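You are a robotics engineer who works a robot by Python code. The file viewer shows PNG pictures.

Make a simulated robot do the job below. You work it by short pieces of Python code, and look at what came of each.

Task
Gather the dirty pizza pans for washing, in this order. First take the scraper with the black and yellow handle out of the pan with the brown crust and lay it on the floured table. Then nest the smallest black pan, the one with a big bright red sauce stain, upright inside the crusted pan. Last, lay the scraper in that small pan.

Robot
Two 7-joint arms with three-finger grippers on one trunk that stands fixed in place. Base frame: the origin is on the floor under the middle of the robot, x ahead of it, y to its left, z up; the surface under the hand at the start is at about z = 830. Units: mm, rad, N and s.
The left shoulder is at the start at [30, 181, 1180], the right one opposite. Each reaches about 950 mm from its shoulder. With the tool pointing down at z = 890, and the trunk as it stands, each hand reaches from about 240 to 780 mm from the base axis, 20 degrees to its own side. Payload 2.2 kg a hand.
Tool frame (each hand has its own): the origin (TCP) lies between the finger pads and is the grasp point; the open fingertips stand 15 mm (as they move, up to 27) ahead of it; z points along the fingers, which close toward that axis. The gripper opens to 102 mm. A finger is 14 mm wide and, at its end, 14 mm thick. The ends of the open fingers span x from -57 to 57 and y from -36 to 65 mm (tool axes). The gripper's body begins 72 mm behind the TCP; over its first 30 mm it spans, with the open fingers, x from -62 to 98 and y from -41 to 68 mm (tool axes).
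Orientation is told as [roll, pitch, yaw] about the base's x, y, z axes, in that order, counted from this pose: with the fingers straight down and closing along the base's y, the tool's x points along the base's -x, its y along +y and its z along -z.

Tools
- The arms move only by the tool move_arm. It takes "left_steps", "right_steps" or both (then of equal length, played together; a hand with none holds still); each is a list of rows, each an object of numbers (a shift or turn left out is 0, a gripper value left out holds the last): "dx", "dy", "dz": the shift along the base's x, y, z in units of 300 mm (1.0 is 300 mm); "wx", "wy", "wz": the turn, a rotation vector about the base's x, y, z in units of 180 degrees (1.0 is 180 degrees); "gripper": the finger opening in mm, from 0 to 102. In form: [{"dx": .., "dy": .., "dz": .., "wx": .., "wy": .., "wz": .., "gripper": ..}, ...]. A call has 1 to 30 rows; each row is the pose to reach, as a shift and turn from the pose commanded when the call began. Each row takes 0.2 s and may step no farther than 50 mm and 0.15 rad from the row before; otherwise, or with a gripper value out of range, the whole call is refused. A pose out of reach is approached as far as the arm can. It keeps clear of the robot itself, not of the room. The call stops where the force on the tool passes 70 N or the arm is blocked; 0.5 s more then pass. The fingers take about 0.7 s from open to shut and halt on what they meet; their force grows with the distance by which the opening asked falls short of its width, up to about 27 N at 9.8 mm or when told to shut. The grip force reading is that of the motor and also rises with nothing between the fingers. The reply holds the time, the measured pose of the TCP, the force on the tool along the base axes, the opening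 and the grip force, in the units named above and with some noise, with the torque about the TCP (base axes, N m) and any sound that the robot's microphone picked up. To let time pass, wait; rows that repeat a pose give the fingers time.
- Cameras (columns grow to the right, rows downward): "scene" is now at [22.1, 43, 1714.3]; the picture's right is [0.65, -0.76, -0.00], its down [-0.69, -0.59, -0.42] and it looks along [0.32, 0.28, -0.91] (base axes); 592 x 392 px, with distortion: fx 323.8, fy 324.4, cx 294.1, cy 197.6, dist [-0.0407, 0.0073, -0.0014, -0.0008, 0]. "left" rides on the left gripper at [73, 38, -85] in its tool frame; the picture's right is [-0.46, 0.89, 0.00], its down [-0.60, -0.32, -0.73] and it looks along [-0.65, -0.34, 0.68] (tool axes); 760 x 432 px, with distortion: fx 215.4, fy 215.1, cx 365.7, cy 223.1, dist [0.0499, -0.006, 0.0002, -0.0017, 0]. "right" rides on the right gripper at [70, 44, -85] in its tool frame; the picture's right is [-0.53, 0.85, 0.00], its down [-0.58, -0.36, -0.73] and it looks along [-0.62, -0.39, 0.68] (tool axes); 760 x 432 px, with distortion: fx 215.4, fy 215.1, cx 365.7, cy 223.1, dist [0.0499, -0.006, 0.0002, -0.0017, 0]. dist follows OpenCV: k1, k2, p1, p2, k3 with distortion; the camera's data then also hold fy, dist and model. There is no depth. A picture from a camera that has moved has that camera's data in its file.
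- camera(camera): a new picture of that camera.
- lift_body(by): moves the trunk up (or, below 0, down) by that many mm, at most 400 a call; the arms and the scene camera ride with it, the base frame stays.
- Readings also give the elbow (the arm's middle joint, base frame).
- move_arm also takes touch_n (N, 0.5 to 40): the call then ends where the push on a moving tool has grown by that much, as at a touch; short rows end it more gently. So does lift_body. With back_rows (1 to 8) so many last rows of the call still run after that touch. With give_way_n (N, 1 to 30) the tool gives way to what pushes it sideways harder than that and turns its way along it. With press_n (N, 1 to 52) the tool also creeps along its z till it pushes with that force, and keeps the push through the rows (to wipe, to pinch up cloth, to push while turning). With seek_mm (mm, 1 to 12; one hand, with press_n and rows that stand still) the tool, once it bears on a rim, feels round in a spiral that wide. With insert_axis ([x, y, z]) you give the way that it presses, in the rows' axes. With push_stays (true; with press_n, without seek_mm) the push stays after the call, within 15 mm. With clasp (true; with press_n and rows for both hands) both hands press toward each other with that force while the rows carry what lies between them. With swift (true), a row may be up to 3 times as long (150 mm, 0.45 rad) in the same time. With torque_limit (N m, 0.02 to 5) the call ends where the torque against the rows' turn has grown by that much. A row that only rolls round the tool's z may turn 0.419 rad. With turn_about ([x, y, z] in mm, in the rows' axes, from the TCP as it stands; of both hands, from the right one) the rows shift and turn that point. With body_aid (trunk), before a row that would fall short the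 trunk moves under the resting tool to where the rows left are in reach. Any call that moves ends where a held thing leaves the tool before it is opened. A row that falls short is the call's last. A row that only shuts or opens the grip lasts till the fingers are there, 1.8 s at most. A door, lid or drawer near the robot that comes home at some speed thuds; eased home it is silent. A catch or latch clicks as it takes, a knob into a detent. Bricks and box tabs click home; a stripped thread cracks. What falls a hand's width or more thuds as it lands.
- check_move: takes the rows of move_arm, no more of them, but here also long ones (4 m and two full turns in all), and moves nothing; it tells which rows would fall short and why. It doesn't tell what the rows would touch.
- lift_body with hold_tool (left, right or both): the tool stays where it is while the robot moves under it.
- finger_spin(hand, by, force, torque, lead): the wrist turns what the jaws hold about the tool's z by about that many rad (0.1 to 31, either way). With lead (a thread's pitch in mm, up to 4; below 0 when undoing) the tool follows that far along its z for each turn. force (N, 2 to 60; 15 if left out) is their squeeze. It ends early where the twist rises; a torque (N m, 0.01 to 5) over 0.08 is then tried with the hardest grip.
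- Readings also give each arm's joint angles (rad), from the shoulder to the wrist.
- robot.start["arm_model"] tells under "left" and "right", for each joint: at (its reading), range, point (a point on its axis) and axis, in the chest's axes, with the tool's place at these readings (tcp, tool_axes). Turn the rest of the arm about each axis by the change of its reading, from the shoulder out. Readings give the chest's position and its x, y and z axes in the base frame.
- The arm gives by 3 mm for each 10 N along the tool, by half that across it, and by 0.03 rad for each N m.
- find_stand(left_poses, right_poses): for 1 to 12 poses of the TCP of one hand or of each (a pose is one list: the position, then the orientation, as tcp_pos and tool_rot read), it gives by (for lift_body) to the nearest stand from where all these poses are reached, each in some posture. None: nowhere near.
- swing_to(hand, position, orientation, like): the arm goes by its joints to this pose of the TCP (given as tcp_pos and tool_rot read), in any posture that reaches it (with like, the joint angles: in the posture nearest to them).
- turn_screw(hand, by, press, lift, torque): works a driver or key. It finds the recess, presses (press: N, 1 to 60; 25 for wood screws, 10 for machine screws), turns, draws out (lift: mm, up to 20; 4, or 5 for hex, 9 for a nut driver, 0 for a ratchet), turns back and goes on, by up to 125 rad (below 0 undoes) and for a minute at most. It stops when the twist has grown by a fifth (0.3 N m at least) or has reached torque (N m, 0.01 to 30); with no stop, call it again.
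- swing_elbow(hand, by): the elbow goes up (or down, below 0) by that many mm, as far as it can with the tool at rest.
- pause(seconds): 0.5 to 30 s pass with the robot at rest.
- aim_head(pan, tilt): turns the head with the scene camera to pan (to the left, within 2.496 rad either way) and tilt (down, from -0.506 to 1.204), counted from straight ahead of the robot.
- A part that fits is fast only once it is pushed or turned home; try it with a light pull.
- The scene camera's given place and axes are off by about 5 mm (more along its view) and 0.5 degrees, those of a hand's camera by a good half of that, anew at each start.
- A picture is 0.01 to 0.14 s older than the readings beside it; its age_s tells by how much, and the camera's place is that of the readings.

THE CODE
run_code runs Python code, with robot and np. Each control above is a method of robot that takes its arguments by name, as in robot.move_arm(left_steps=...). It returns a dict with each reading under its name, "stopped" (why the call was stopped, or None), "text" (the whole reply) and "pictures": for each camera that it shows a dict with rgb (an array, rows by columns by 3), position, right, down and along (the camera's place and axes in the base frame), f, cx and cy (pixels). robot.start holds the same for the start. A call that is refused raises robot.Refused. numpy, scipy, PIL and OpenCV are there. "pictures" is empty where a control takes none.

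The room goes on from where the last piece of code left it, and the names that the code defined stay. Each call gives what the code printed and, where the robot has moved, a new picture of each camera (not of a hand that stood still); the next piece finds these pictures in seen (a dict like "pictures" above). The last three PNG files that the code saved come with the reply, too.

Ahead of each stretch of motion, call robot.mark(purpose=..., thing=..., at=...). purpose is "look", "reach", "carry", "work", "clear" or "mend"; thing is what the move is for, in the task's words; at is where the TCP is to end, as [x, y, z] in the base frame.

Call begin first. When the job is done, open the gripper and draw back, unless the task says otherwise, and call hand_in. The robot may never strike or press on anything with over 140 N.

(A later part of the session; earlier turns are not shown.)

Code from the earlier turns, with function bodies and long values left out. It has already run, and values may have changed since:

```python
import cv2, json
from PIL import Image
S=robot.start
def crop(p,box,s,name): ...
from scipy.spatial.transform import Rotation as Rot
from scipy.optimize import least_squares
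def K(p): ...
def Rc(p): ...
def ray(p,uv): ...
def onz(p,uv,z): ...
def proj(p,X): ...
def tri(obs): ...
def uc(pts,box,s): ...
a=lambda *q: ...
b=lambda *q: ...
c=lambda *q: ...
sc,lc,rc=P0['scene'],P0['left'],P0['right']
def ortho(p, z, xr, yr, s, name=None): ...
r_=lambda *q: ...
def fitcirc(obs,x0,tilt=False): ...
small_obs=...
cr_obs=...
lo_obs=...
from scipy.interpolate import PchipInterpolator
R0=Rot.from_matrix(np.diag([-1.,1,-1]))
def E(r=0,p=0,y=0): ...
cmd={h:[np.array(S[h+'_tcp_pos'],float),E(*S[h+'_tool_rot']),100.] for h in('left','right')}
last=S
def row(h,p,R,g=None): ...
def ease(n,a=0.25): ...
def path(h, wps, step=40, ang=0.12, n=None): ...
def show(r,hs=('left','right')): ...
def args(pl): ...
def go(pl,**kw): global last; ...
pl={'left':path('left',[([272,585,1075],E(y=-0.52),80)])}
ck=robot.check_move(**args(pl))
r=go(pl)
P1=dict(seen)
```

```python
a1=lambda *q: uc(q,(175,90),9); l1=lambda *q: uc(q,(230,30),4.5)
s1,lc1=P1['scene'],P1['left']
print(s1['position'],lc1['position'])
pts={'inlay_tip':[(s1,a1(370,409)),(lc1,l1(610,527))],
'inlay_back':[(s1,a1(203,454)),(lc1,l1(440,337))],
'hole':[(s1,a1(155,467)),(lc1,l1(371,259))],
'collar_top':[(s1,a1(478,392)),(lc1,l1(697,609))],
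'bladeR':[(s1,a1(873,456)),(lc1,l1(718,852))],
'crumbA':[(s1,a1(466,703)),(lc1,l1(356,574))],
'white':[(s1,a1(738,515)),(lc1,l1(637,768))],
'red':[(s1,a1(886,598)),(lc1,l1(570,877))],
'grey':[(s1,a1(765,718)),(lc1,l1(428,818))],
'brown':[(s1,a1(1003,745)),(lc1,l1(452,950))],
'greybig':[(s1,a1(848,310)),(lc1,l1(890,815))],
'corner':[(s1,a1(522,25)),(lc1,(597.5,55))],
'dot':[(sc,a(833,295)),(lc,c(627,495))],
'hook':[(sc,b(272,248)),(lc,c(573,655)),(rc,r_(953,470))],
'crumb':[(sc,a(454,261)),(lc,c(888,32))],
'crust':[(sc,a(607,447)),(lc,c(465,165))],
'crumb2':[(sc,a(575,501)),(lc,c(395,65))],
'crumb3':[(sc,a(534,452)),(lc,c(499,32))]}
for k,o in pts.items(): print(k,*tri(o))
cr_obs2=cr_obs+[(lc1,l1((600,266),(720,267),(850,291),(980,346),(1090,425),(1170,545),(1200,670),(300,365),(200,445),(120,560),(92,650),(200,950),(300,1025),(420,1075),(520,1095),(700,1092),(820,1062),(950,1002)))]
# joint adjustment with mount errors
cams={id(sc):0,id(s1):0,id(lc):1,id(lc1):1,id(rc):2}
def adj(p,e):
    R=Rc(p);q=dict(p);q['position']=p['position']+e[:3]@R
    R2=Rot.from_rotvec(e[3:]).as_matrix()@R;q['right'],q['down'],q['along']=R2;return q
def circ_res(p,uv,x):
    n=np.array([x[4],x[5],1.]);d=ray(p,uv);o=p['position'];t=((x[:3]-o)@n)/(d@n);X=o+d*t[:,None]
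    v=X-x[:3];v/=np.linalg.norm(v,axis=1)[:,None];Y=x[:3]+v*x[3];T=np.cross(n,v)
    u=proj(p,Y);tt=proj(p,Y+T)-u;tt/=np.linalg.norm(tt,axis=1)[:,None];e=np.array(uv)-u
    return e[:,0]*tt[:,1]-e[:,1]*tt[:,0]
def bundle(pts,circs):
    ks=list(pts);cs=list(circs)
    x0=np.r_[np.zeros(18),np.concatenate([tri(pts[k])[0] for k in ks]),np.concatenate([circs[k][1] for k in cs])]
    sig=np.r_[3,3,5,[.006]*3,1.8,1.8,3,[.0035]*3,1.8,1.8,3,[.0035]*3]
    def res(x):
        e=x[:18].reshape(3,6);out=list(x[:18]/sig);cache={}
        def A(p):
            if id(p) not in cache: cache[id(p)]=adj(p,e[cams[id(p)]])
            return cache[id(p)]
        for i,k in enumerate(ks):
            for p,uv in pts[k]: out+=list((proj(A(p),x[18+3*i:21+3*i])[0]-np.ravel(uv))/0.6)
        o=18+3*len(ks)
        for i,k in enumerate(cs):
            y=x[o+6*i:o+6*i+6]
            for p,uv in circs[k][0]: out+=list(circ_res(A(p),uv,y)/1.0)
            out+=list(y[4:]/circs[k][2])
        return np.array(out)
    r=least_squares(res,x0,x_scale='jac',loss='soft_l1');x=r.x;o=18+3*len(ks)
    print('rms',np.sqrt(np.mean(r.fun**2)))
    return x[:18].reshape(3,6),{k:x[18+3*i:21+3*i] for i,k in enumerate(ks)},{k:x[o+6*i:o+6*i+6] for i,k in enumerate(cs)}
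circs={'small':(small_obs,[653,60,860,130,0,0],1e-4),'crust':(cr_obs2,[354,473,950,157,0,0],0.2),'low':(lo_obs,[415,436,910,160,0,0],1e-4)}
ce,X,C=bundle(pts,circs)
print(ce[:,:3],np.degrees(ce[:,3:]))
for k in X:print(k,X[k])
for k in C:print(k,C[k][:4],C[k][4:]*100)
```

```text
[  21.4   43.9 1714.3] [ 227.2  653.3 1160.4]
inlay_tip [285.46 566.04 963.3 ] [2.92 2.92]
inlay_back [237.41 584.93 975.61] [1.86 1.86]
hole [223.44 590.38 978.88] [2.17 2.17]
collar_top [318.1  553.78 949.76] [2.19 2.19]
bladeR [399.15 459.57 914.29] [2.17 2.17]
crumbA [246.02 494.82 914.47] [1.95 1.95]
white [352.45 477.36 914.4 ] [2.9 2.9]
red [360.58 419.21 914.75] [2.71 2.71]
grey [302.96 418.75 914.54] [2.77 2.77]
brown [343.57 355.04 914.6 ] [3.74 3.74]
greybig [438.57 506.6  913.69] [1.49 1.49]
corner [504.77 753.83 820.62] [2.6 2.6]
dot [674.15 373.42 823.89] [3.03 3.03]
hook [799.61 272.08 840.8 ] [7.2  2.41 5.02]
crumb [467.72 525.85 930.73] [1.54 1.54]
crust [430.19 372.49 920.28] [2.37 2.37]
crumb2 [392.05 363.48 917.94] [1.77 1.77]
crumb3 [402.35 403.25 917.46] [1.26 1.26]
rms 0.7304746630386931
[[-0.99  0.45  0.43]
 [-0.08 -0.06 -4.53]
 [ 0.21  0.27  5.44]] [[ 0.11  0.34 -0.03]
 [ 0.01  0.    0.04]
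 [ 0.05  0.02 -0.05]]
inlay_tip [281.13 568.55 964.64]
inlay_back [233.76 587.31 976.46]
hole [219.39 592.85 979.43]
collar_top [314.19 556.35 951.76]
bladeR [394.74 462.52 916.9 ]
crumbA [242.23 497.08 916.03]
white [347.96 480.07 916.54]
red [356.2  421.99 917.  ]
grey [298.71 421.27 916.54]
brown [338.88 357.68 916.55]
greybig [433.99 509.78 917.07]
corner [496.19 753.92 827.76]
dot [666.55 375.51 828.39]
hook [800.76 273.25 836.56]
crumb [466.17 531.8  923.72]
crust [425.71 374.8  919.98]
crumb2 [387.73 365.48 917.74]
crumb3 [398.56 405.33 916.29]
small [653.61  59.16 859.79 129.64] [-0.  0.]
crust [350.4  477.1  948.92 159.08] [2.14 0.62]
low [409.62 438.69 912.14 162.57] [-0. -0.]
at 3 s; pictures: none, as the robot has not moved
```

```python
def AD(p,k): return adj(p,ce[{'scene':0,'left':1,'right':2}[k]])
yaw=np.radians(-21.2);sl=np.radians(13)
ux=np.array([np.cos(yaw)*np.cos(sl),np.sin(yaw)*np.cos(sl),-np.sin(sl)]);uy=np.array([-np.sin(yaw),np.cos(yaw),0]);uz=np.cross(ux,uy)
O=X['inlay_tip'];B=np.array([ux,uy,uz])
for k in ['inlay_tip','inlay_back','hole','collar_top','bladeR']:print(k,B@(X[k]-O))
bl=onz(AD(s1,'scene'),a1(722,172),917)[0];print('bladeL',bl,B@(bl-O))
def plane_view(p,O,ux,uy,xr,yr,s,name=None,g=10,gain=1):
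    xs=np.arange(xr[0],xr[1],1/s);ys=np.arange(yr[1],yr[0],-1/s);Xg,Yg=np.meshgrid(xs,ys)
    W=O+Xg.reshape(-1,1)*ux+Yg.reshape(-1,1)*uy
    Xc=(W-p['position'])@Rc(p).T;x=Xc[:,0]/Xc[:,2];y=Xc[:,1]/Xc[:,2];r2=x*x+y*y;k1,k2,p1,p2,k3=p['dist'];f=1+k1*r2+k2*r2*r2
    u=p['f']*(x*f+2*p1*x*y+p2*(r2+2*x*x))+p['cx'];v=p['fy']*(y*f+p1*(r2+2*y*y)+2*p2*x*y)+p['cy'];u[(Xc[:,2]<=0)|(r2>5)]=-10
    im=cv2.remap(p['rgb'],u.reshape(Xg.shape).astype('f4'),v.reshape(Xg.shape).astype('f4'),cv2.INTER_CUBIC)
    im=(255*(im/255.)**(1/gain)).astype('u1')
    for gx in range(int(np.ceil(xr[0]/g))*g,xr[1],g):
        cc=int((gx-xr[0])*s);cv2.putText(im,str(gx),(cc-8,10),0,0.35,(255,0,255),1)
        for gy in range(int(np.ceil(yr[0]/g))*g,yr[1],g):
            rr=int((yr[1]-gy)*s);cv2.circle(im,(cc,rr),1,(255,0,255),-1);cv2.putText(im,str(gy),(0,rr+3),0,0.35,(255,0,255),1)
    if name:Image.fromarray(im).save(name)
    return im
i1=plane_view(AD(lc1,'left'),O-11*uz,ux,uy,(-100,160),(-70,70),4.5,gain=1.6)
i2=plane_view(AD(s1,'scene'),O-11*uz,ux,uy,(-100,160),(-70,70),4.5,gain=1.6)
Image.fromarray(np.vstack([i1,i2])).save('a.png')
th=np.linspace(1.8,2.8,11);print((np.c_[350.4+159*np.cos(th),477+159*np.sin(th),np.full(11,949)]-O)@B.T)
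```

```text
inlay_tip [0. 0. 0.]
inlay_back [-52.3    0.35   0.05]
hole [-67.97   0.33  -0.52]
collar_top [37.23  0.58 -4.63]
bladeR [151.3  -57.78 -14.07]
bladeL [446.85 581.94 917.  ] [156.54  72.41 -12.76]
[[ 11.33  70.99 -13.44]
 [ -1.01  61.38 -16.29]
 [-12.35  50.56 -18.91]
 [-22.58  38.63 -21.27]
 [-31.6   25.71 -23.35]
 [-39.31  11.93 -25.13]
 [-45.65  -2.58 -26.6 ]
 [-50.54 -17.65 -27.73]
 [-53.95 -33.16 -28.51]
 [-55.83 -48.93 -28.94]
 [-56.16 -64.82 -29.02]]
at 3 s; pictures: a.png
```

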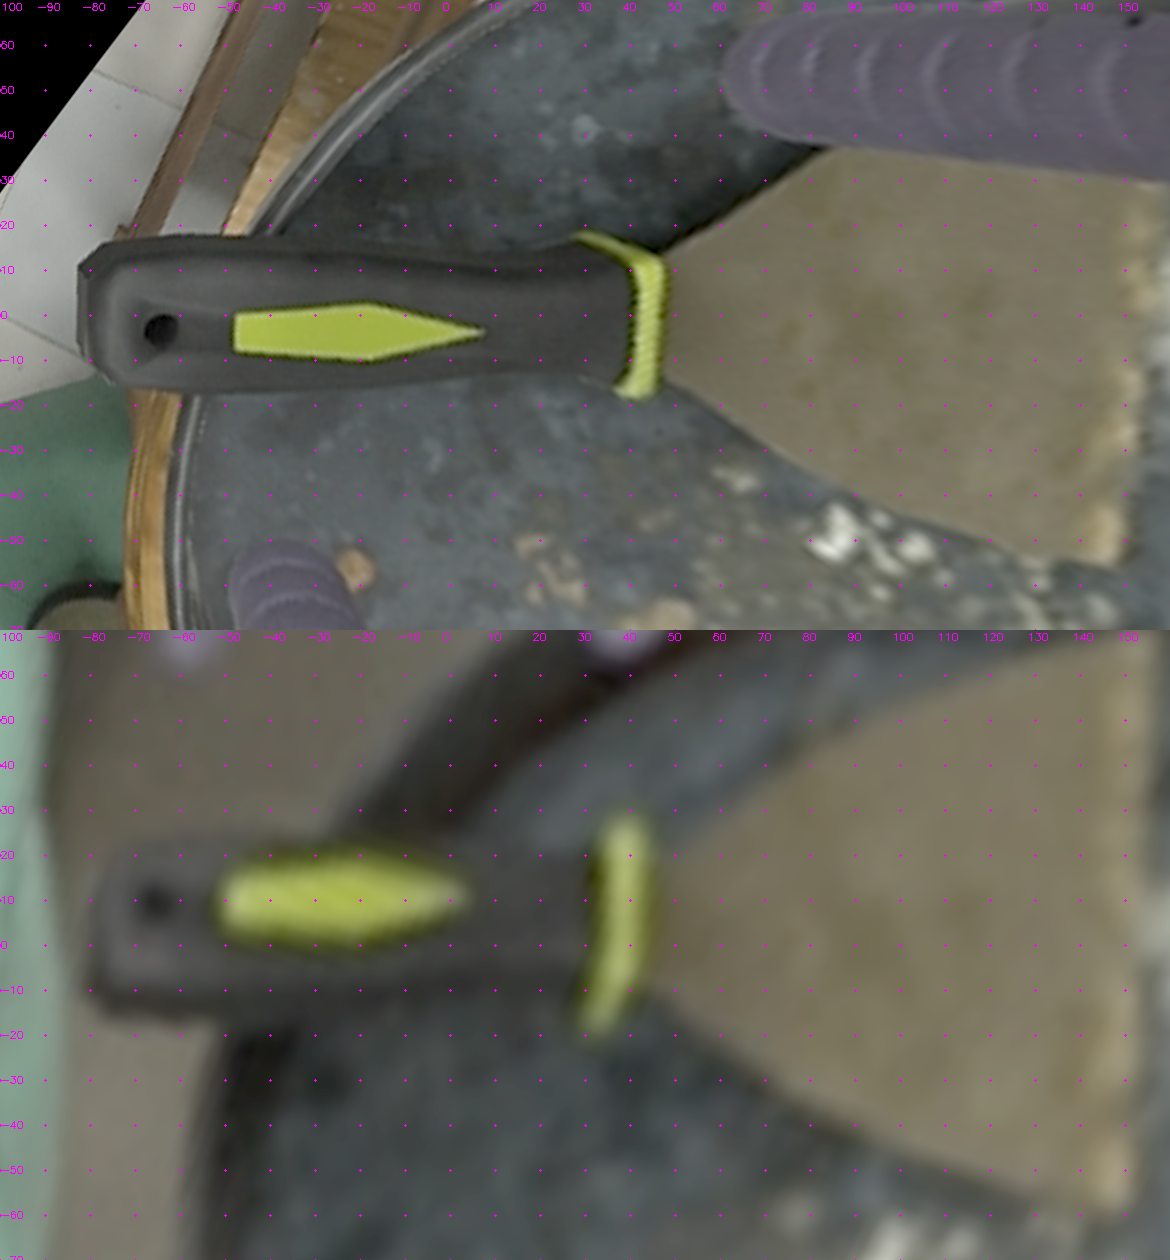

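```python
def toolcam(p,r,h):
    R=(E(*r[h+'_tool_rot'])*R0).as_matrix();q=dict(p);q['position']=R.T@(p['position']-np.array(r[h+'_tcp_pos']))
    for k in('right','down','along'):q[k]=R.T@p[k]
    return q
def fing(q,uv,az):
    u=np.array([np.cos(np.radians(az)),np.sin(np.radians(az)),0]);n=np.cross([0,0,1],u);d=ray(q,uv);o=q['position']
    Xx=o+d*(-(o@n)/(d@n))[:,None];return np.c_[Xx@u,Xx[:,2]]
for f in (lambda p:p, lambda p:AD(p,'left')):
    q=toolcam(f(lc),S,'left');print(q['position'])
    print('open100',fing(q,c((797,452),(860,570),(900,640)),90).ravel(),fing(q,c((205,432),(150,535),(110,615)),-30).ravel(),fing(q,c((490,745)),210).ravel())
    q=toolcam(f(lc1),last,'left')
    print('open78',fing(q,l1((945,555),(1000,700),(1048,825)),90).ravel(),fing(q,l1((288,528),(235,670),(190,805)),-30).ravel())
crop(lc1,(200,120,530,370),3.6,'a.png')
```

```text
[ 72.8   36.48 -84.93]
open100 [ 55.29  17.35  54.2  -13.82  53.9  -27.39] [ 57.25  14.88  56.3  -12.38  55.46 -27.65] [119.39  63.13]
open78 [ 46.74  24.81  45.83  -3.72  45.24 -21.94] [ 45.81  26.09  44.86  -2.3   43.72 -21.79]
[ 75.8   37.97 -87.97]
open100 [ 57.54  18.57  56.41 -13.9   56.12 -28.03] [ 59.61  15.82  58.62 -12.52  57.73 -28.4 ] [124.62  66.35]
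open78 [ 48.51  26.32  47.58  -3.39  46.98 -22.36] [ 47.75  27.34  46.75  -2.13  45.56 -22.37]
at 3 s; pictures: a.png
```

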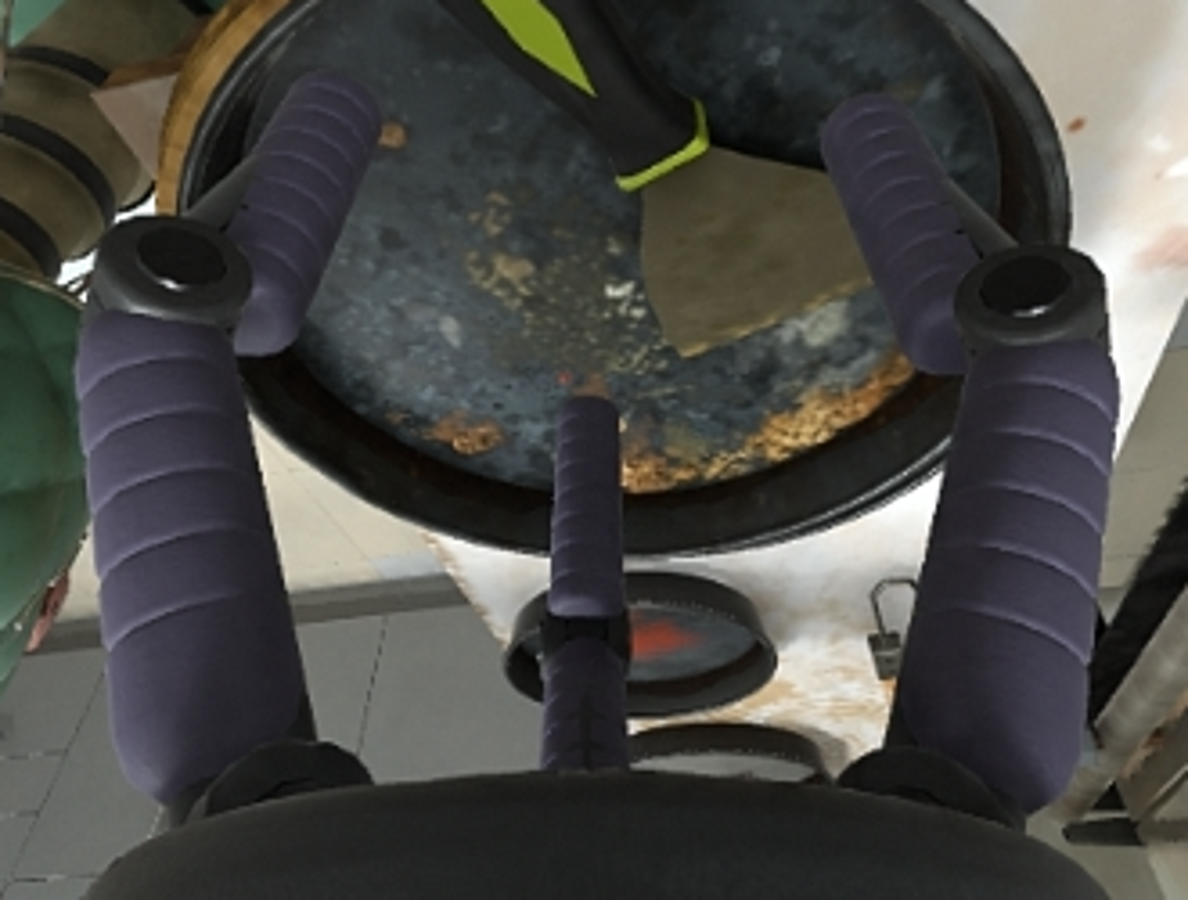

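```python
Rg=E(0,sl,np.radians(-20.7));Og=O+np.array([2,-1,-0.5])
SP=lambda x,y,z:Og+Rg.apply([x,y,z])
pl={'left':path('left',[(SP(2,-7,42),Rg,70)],step=25,ang=0.08)}
robot.mark(purpose='reach',thing='scraper with the black and yellow handle',at=SP(2,5,4).tolist())
r=go(pl)
p=robot.camera(camera='left')['pictures']['left'];lc2=p
def overlay(p,W,box,s,name,gain=1.3):
    im=Image.fromarray((255*(p['rgb']/255.)**(1/gain)).astype('u1')).crop(box);im=np.array(im.resize((int(im.width*s),int(im.height*s)),Image.BICUBIC))
    if len(W):
        for u in proj(p,W):
            v=(u-np.array(box[:2])+.5)*s-.5
            if np.all(np.abs(v)<5000):cv2.circle(im,(int(round(v[0])),int(round(v[1]))),2,(255,0,255),-1)
    if name:Image.fromarray(im).save(name)
    return im
overlay(p,[X[k] for k in X],(200,0,530,300),3.6,'a.png')
```

```text
t 4.9 stopped None []
left tcp_pos=[286.5, 554.2, 1006.2] tool_rot=[0.001, 0.226, -0.362] wrist_force=[-0.2, -0.7, 0.3] moment=[0.0, 0.04, -0.01] opening=67.2 gripper_force=0.1 joint angles=[0.801, 0.136, 0.267, 1.799, -0.607, 0.869, -0.742]
at 5 s; pictures: scene, left, a.png
```

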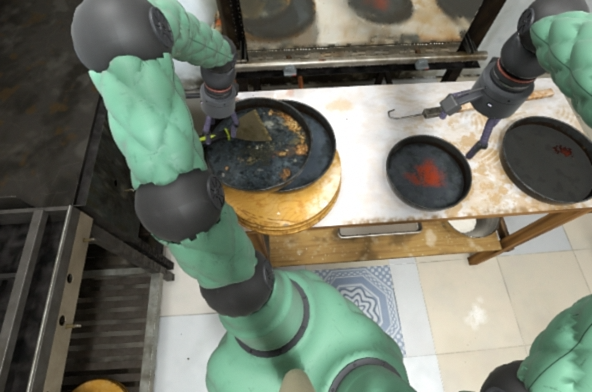

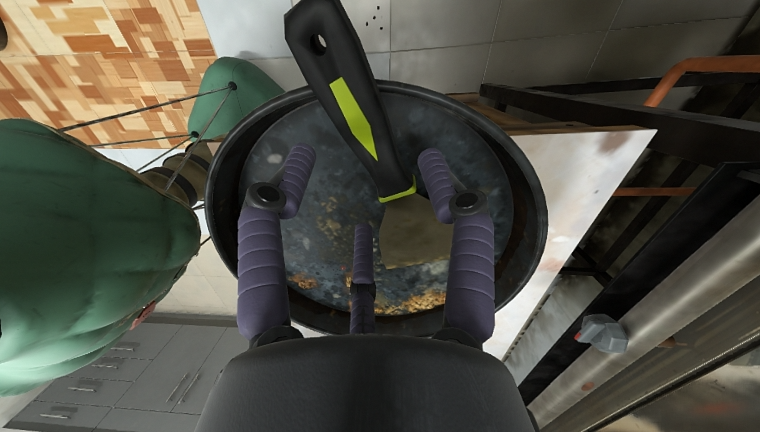

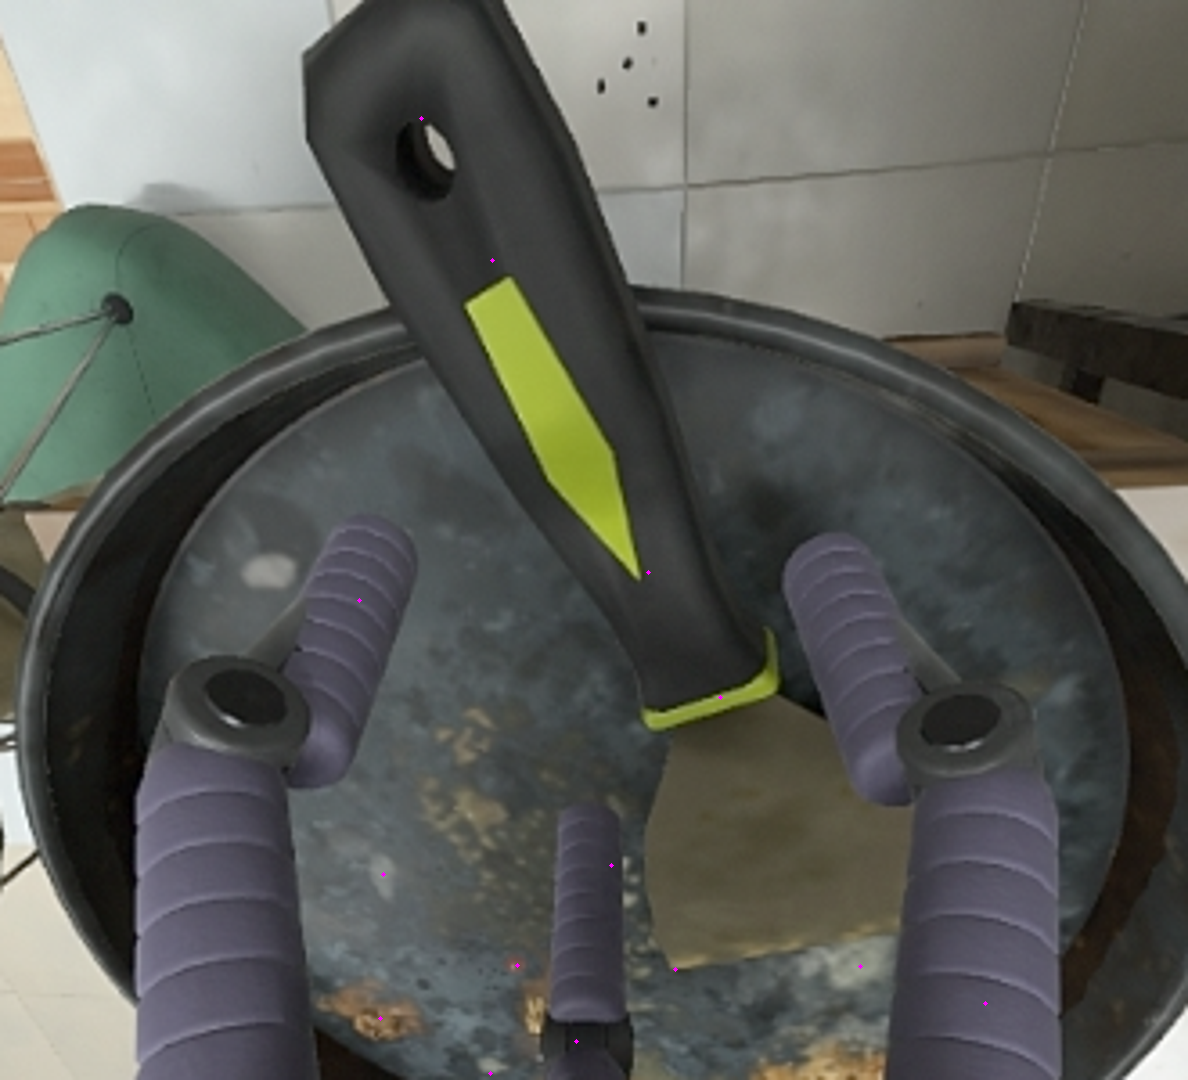

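```python
l2=lambda *q: uc(q,(200,0),3.6)
cams[id(lc2)]=1
for k,uv in dict(inlay_tip=l2(641,580),inlay_back=l2(489,290),hole=l2(426,160),collar_top=l2(712,704),bladeR=l2(674,970),red=l2(514,965),grey=l2(383,870),brown=l2(378,1016),corner=(658,129.5)).items():
    pts[k].append((lc2,uv));print(k,*tri(pts[k][1:]))
ce,X,C=bundle(pts,circs)
print(ce[:,:3],np.degrees(ce[:,3:]))
for k in X:print(k,X[k],Rg.inv().apply(X[k]-Og))
for k in C:print(k,C[k][:4],C[k][4:]*100)
Bg=Rg.as_matrix().T
plane_view(lc2,SP(0,0,-13),Bg[0],Bg[1],(-100,160),(-70,70),4.5,'a.png',gain=1.6);
```

```text
inlay_tip [281.8  566.63 963.9 ] [0.53 0.53]
inlay_back [235.36 584.14 973.15] [0.5 0.5]
hole [221.11 589.6  975.2 ] [0.21 0.21]
collar_top [318.24 550.79 942.7 ] [0.42 0.42]
bladeR [394.89 461.86 916.85] [0.19 0.19]
red [340.68 449.07 945.34] [0.6 0.6]
grey [293.9  439.31 934.24] [0.68 0.68]
brown [333.11 372.67 927.67] [0.35 0.35]
corner [501.88 752.64 819.9 ] [0.27 0.27]
rms 0.7425306627386079
[[-0.52  0.47  2.62]
 [ 0.83  1.13 -2.13]
 [-0.01  1.03  7.41]] [[ 0.14  0.17  0.11]
 [ 0.05  0.13  0.34]
 [ 0.14  0.04 -0.05]]
inlay_tip [282.38 565.97 963.22] [ 0.07 -1.75 -0.93]
inlay_back [235.1  584.06 974.36] [-51.76  -1.53  -1.47]
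hole [220.87 589.66 976.66] [-67.18  -1.32  -2.67]
collar_top [316.   553.28 950.02] [38.05 -1.73 -5.71]
bladeR [397.   460.18 916.25] [151.54 -60.19 -14.17]
crumbA [243.75 493.98 914.84] [  0.53 -82.74 -50.48]
white [349.69 477.33 915.27] [102.74 -60.87 -26.44]
red [357.67 419.03 916.71] [ 129.76 -112.58  -18.73]
grey [299.91 418.63 915.24] [  77.58 -133.38  -32.28]
brown [340.17 354.87 916.41] [ 135.98 -178.79  -17.59]
greybig [435.78 507.35 915.47] [170.82  -2.35 -10.51]
corner [499.05 752.41 822.6 ] [ 164.97  249.25 -107.18]
dot [668.74 373.42 827.  ] [449.18 -45.3  -37.05]
hook [802.94 271.48 835.82] [604.63 -93.21   7.89]
crumb [468.37 530.31 920.79] [191.42  30.64  -0.31]
crust [427.97 372.63 918.2 ] [ 209.48 -131.14    1.21]
crumb2 [389.88 363.19 916.11] [ 178.49 -153.44   -8.09]
crumb3 [400.67 403.17 914.35] [ 174.95 -112.22  -10.72]
small [655.19  57.4  860.59 129.4 ] [-0.  0.]
crust [352.11 474.74 948.01 159.23] [2.42 0.95]
low [411.43 436.17 911.28 162.45] [-0. -0.]
at 5 s; pictures: a.png
```

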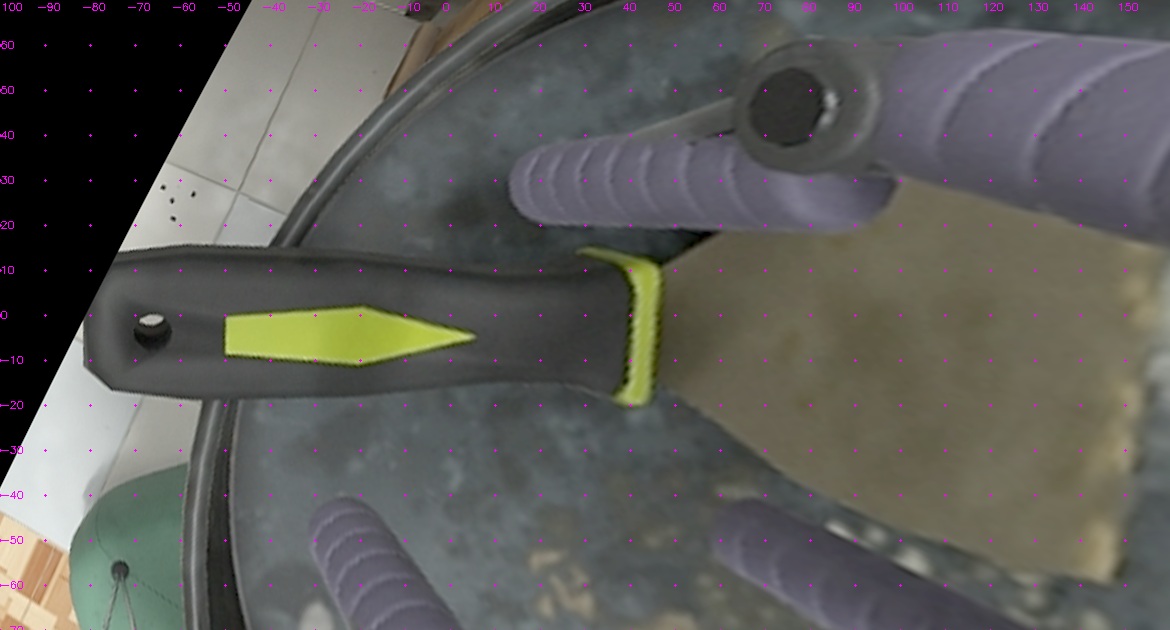

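```python
print(cmd['left'][0],last['text'])
r=robot.camera(camera='left');print(r['text']);print(r['pictures']['left']['position'],lc2['position'])
print(toolcam(lc2,last,'left')['position'])
```

```text
[ 291.32  556.97 1004.62] time_s: 4.9
left_tcp_pos: [286.5, 554.2, 1006.2]
left_tool_rot: [0.001, 0.226, -0.362]
left_wrist_force: [-0.2, -0.7, 0.3]
left_moment: [0.0, 0.04, -0.01]
left_opening: 67.2
left_gripper_force: 0.1
left_joint angles: [0.801, 0.136, 0.267, 1.799, -0.607, 0.869, -0.742]
left_elbow: [122.0, 387.8, 1467.7]
right_tcp_pos: [538.6, 40.7, 1202.7]
right_tool_rot: [0.0, 0.0, 0.001]
right_wrist_force: [-0.4, -0.3, 0.4]
right_moment: [0.03, 0.01, 0.01]
right_opening: 99.6
right_gripper_force: 0.0
right_joint angles: [-0.525, 0.611, 0.072, 1.323, -0.311, 1.328, 0.63]
right_elbow: [252.4, -155.2, 1481.6]
left joints allow a turn about the tool's z of: [2.269, -3.84]
trunk travel left (down, up): [-264.0, 276.0]
chest position: [2.3, 1.2, 1179.2]
chest axes: [[1.0, 0.0, -0.0026], [0.0, 1.0, -0.0018], [0.0026, 0.0018, 1.0]]
head pan, tilt: [0.712, 1.133]
taken
[ 252.9  607.5 1105.5] [ 252.9  607.5 1105.5]
[ 71.27  38.03 -85.47]
at 5 s; pictures: none, as the robot has not moved
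```

```python
CAM={'left':np.array([73,38,-85.]),'right':np.array([70,44,-85.])}
def sync(h):
    p=robot.camera(camera=h)['pictures'][h];t=p['position']-(E(*last[h+'_tool_rot'])*R0).apply(CAM[h])
    m=0.5*(t+np.array(last[h+'_tcp_pos']));print('sync',h,m,m-cmd[h][0]);cmd[h][0]=m;return p
sync('left')
print(Rg.inv().apply(cmd['left'][0]-Og))
ws=path('left',[(SP(3,-11,4.5),Rg,None)],step=12)
r=go({'left':ws})
if not r['stopped'] and np.linalg.norm(r['left_wrist_force'])<3:
    r=go({'left':[(SP(3,-10,4.5),Rg,52),(SP(3,-9.5,4.5),Rg,44),(SP(3,-9.5,4.5),Rg,36),(SP(3,-9.5,4.5),Rg,0)]})
p=sync('left');print(Rg.inv().apply(cmd['left'][0]-Og))
overlay(p,[],(200,0,530,300),3.6,'a.png');
```

```text
sync left [ 287.34  553.9  1006.23] [-3.98 -3.08  1.62]
[ -0.93 -11.28  42.98]
t 6.3 stopped None []
left tcp_pos=[284.3, 554.9, 969.9] tool_rot=[-0.001, 0.228, -0.362] wrist_force=[-0.9, -0.9, 0.2] moment=[0.02, 0.01, -0.01] opening=67.2 gripper_force=0.0 joint angles=[0.829, 0.187, 0.305, 1.789, -0.649, 0.794, -0.705]
t 8.1 stopped None [('left_mean force', [0.31, -0.53, 1.46]), ('right_mean force', [-0.1, -0.27, 0.15])]
left tcp_pos=[285.3, 556.5, 968.8] tool_rot=[0.005, 0.227, -0.359] wrist_force=[1.4, 1.1, 1.8] moment=[0.04, 0.02, 0.01] opening=42.8 gripper_force=24.2 joint angles=[0.829, 0.187, 0.305, 1.785, -0.651, 0.792, -0.703]
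sync left [285.62 556.18 968.78] [ 2.16 -1.09  0.93]
[ 5.14 -9.75  5.95]
at 8 s; pictures: scene, left, a.png
```

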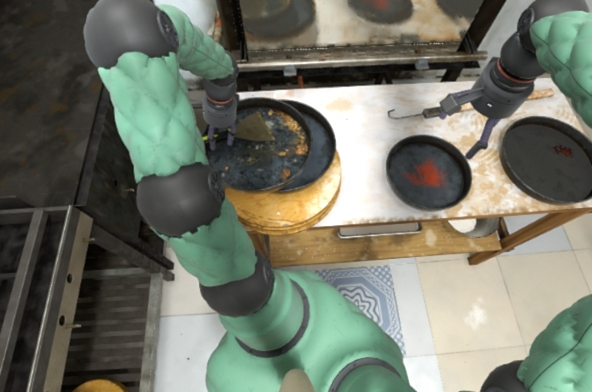

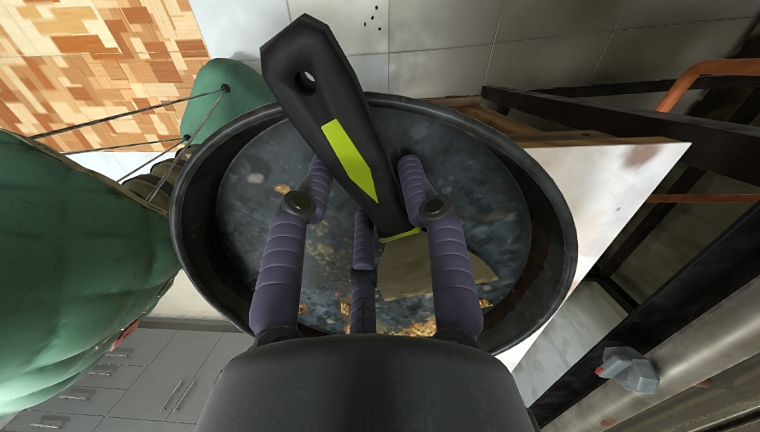

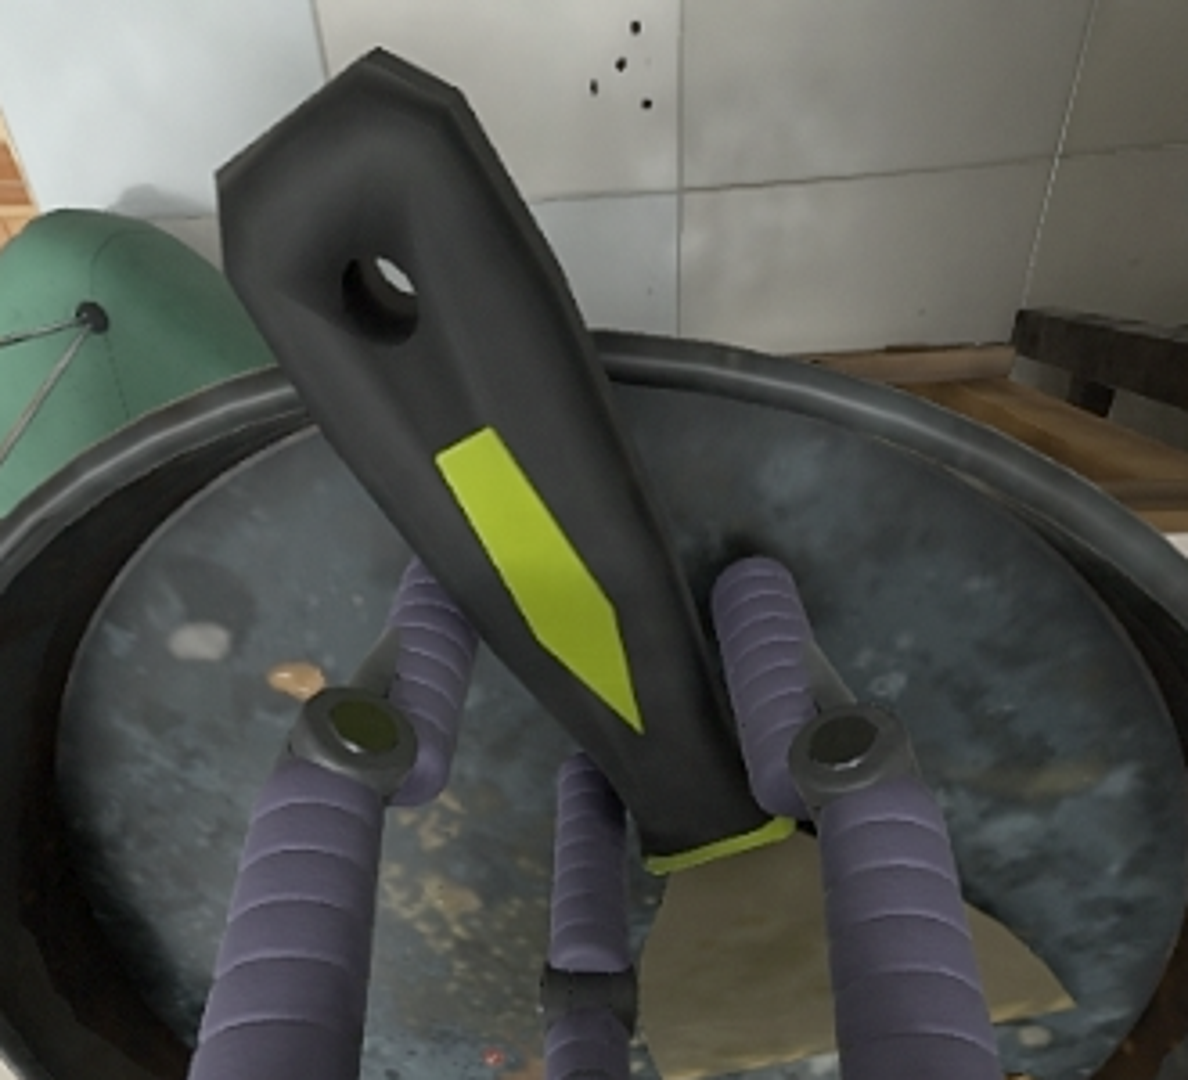

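```python
lc3=p;st3=last
Rt=E(0,np.radians(3.6),np.radians(45))
ws=path('left',[([290,552,1025],E(0,np.radians(10),np.radians(-19)),None),([400,470,1050],E(0,np.radians(5),np.radians(5)),None),([590,305,1005],E(0,np.radians(3.6),np.radians(43)),None),([602,295,885],Rt,None)],step=36,ang=0.11)
print(len(ws),robot.check_move(**args({'left':ws}))['text'])
scr=np.array([[-87,8,-32],[147,-50,-20],[147,78,-20],[0,0,-27]])
for w in ws:
    W=w[0]+w[1].apply(scr);print(w[0],W[:,2].round(),(np.linalg.norm(W[:,:2]-[352,475],axis=1)-160).round(),(np.linalg.norm(W[:,:2]-[411,436],axis=1)-163).round())
```

```text
22 every row is in reach
[285.68 556.13 975.8 ] [964. 924. 924. 949.] [  32. -112.  -21.  -50.] [ 100. -136.  -15.   16.]
[286.14 555.68 990.36] [977. 940. 940. 964.] [  32. -110.  -20.  -51.] [  99. -136.  -15.   15.]
[ 287.53  554.34 1010.17] [995. 963. 962. 984.] [  29. -107.  -19.  -53.] [  97. -138.  -15.   13.]
[ 290.3   551.73 1025.69] [1009.  981.  981.  999.] [  25. -102.  -17.  -58.] [  92. -140.  -14.    8.]
[ 302.55  542.41 1034.65] [1016.  993.  993. 1008.] [  8. -84. -10. -73.] [  75. -138.  -12.   -7.]
[ 328.9   523.2  1042.39] [1022. 1004. 1005. 1016.] [ -28.  -48.    6. -104.] [  40. -111.   -6.  -40.]
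[ 361.43  499.36 1047.54] [1025. 1012. 1013. 1021.] [ -72.   -6.   24. -134.] [ -5. -71.   3. -81.]
[ 392.63  475.8  1049.88] [1026. 1017. 1017. 1023.] [-111.   32.   40. -122.] [ -47.  -34.   12. -118.]
[ 419.42  454.18 1049.55] [1025. 1018. 1017. 1023.] [-125.   63.   53.  -91.] [ -81.   -3.   19. -144.]
[ 448.89  429.35 1047.51] [1022. 1016. 1016. 1021.] [-98.  96.  67. -54.] [-108.   29.   27. -126.]
[ 479.75  402.67 1043.88] [1018. 1013. 1013. 1017.] [-54. 129.  81. -14.] [-102.   61.   35.  -88.]
[ 510.15  375.97 1038.77] [1013. 1009. 1008. 1012.] [ -7. 160.  94.  26.] [-68.  91.  44. -48.]
[ 538.22  351.05 1032.25] [1006. 1003. 1002. 1005.] [ 37. 186. 107.  63.] [-27. 118.  52. -11.]
[ 562.12  329.72 1024.41] [998. 995. 995. 997.] [ 76. 209. 118.  95.] [  9. 139.  60.  21.]
[ 579.98  313.78 1015.33] [989. 986. 986. 988.] [104. 225. 126. 119.] [ 37. 155.  66.  45.]
[ 589.94  305.05 1005.11] [979. 976. 976. 978.] [120. 233. 131. 132.] [ 52. 164.  71.  58.]
[594.95 300.87 985.86] [959. 957. 957. 959.] [128. 238. 134. 139.] [ 60. 168.  73.  65.]
[598.63 297.8  956.98] [931. 928. 928. 930.] [134. 241. 137. 143.] [ 65. 171.  75.  70.]
[600.73 296.06 929.09] [903. 900. 900. 902.] [137. 243. 138. 146.] [ 68. 173.  76.  72.]
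[601.67 295.27 906.9 ] [880. 878. 878. 880.] [138. 244. 138. 147.] [ 69. 174.  76.  74.]
[601.96 295.03 892.11] [866. 863. 863. 865.] [139. 244. 138. 148.] [ 70. 174.  76.  74.]
[602. 295. 885.] [859. 856. 856. 858.] [139. 244. 139. 148.] [ 70. 174.  76.  74.]
at 8 s; pictures: scene
```

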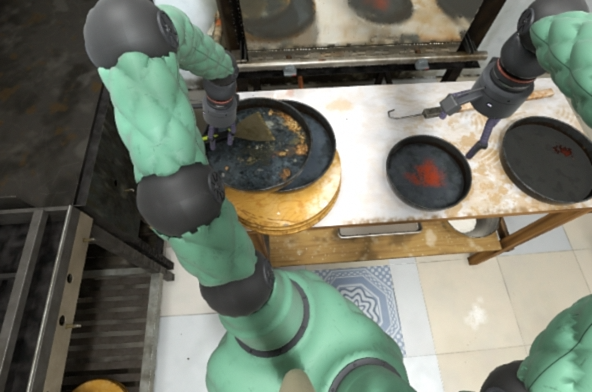

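```python
e=onz(sc,[(233,92),(540,79)],828);tdir=(e[1]-e[0]);tdir/=np.linalg.norm(tdir);tn=np.array([-tdir[1],tdir[0],0]);print(e,tn,e@tn)
k,_=tri([(sc,a(550,58)),(lc,c(1065,355)),(lc1,(559,232)),(lc2,(603,333))]);print('knob',k,_,k@tn)
def sect(p,uv):
    d=ray(p,uv)[0];o=p['position'];return [(z,round(float((o+d*(z-o[2])/d[2])@tn))) for z in(900,950,1000,1050)]
print(sect(sc,(350,63)),sect(lc,(600,97)),sect(lc1,(620,170)),sect(lc2,(690,262)),sep='\n')
print('blade max',max((w[0]+w[1].apply(scr)).dot(tn).max() for w in ws))
```

```text
[[ 505.86  749.86  828.  ]
 [1306.65  -67.37  828.  ]] [0.71 0.7  0.  ] [886.13 886.13]
knob [630.69 592.34 930.94] [3.13 3.36 0.43 0.6 ] 865.0451780818416
[(900, 924), (950, 870), (1000, 816), (1050, 762)]
[(900, 927), (950, 877), (1000, 827), (1050, 777)]
[(900, 921), (950, 863), (1000, 805), (1050, 747)]
[(900, 917), (950, 841), (1000, 765), (1050, 690)]
blade max 789.1589998937351
at 8 s; pictures: none, as the robot has not moved
```

```python
ws=path('left',[([288,551,1022],E(0,np.radians(10),np.radians(-19)),None),([385,450,1042],E(0,np.radians(5),np.radians(3)),None),([575,290,1000],E(0,np.radians(3.6),np.radians(41)),None),([598,288,880],Rt,None)],step=36,ang=0.11)
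print([ (round((w[0]+w[1].apply(scr)).dot(tn).max()),round(w[0][2]-28)) for w in ws])
robot.mark(purpose='carry',thing='scraper, to the floured table',at=[598,288,857])
r=go({'left':ws})
p=sync('left');lc4=p;st4=last
overlay(p,[],(200,0,530,300),3.6,'a.png');
```

```text
[(723, 948), (723, 962), (724, 982), (725, 995), (728, 1002), (735, 1008), (743, 1012), (749, 1014), (753, 1014), (757, 1012), (759, 1008), (760, 1003), (760, 997), (760, 990), (761, 981), (764, 971), (768, 952), (770, 923), (773, 896), (774, 874), (775, 859), (775, 852)]
t 13.0 stopped None []
left tcp_pos=[600.0, 290.3, 878.4] tool_rot=[-0.001, 0.061, 0.781] wrist_force=[0.1, -0.5, -1.2] moment=[-0.01, 0.0, -0.03] opening=42.8 gripper_force=24.0 joint angles=[0.23, 0.756, 0.351, 1.223, -0.426, 0.826, 0.852]
sync left [599.69 291.05 878.47] [ 1.69  3.05 -1.53]
at 13 s; pictures: scene, left, a.png
```

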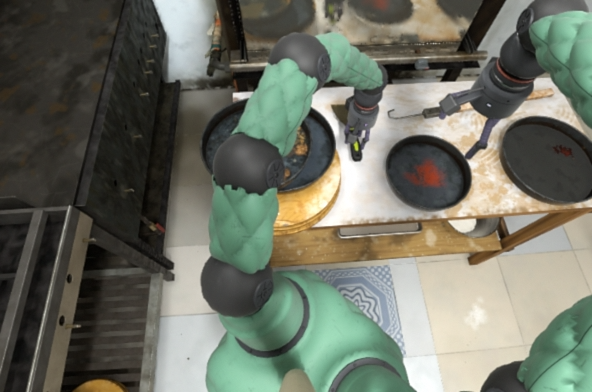

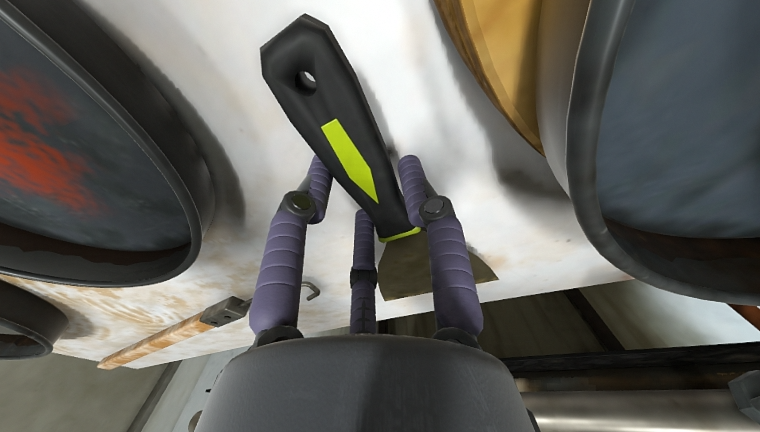

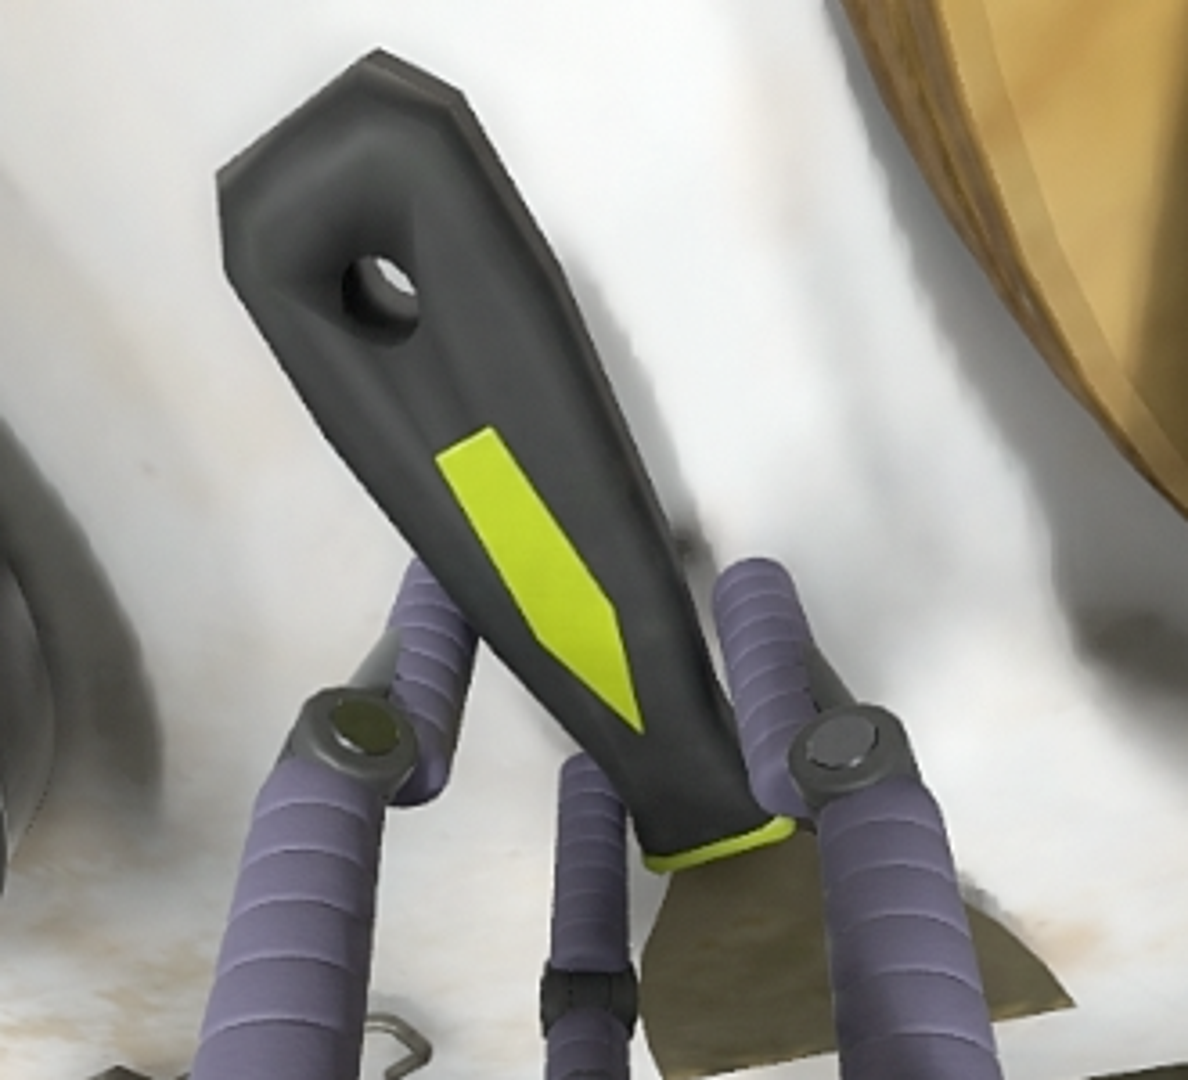

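```python
p0=cmd['left'][0].copy()
r=go({'left':[(p0-[0,0,d],Rt,None) for d in [5,10,14,17,19,21,23,25,27,29,31]]},touch_n=2.5)
p=sync('left');lc5=p
overlay(p,[],(200,0,530,300),3.6,'a.png');
overlay(lc4,[],(0,0,260,310),4,'b.png',1.7);
```

```text
t 15.0 stopped stopped in row 8 (left hand): the force on the tool changed by as much as was asked; the commanded pose now lies on the row's line, as far along as the tool got []
left tcp_pos=[598.0, 289.6, 858.8] tool_rot=[-0.002, 0.057, 0.781] wrist_force=[0.6, 0.1, 0.3] moment=[0.1, -0.21, 0.05] opening=42.8 gripper_force=24.2 joint angles=[0.241, 0.785, 0.363, 1.21, -0.44, 0.794, 0.86]
sync left [597.95 289.45 858.83] [-0.05 -0.15  0.03]
at 15 s; pictures: scene, left, a.png, b.png
```

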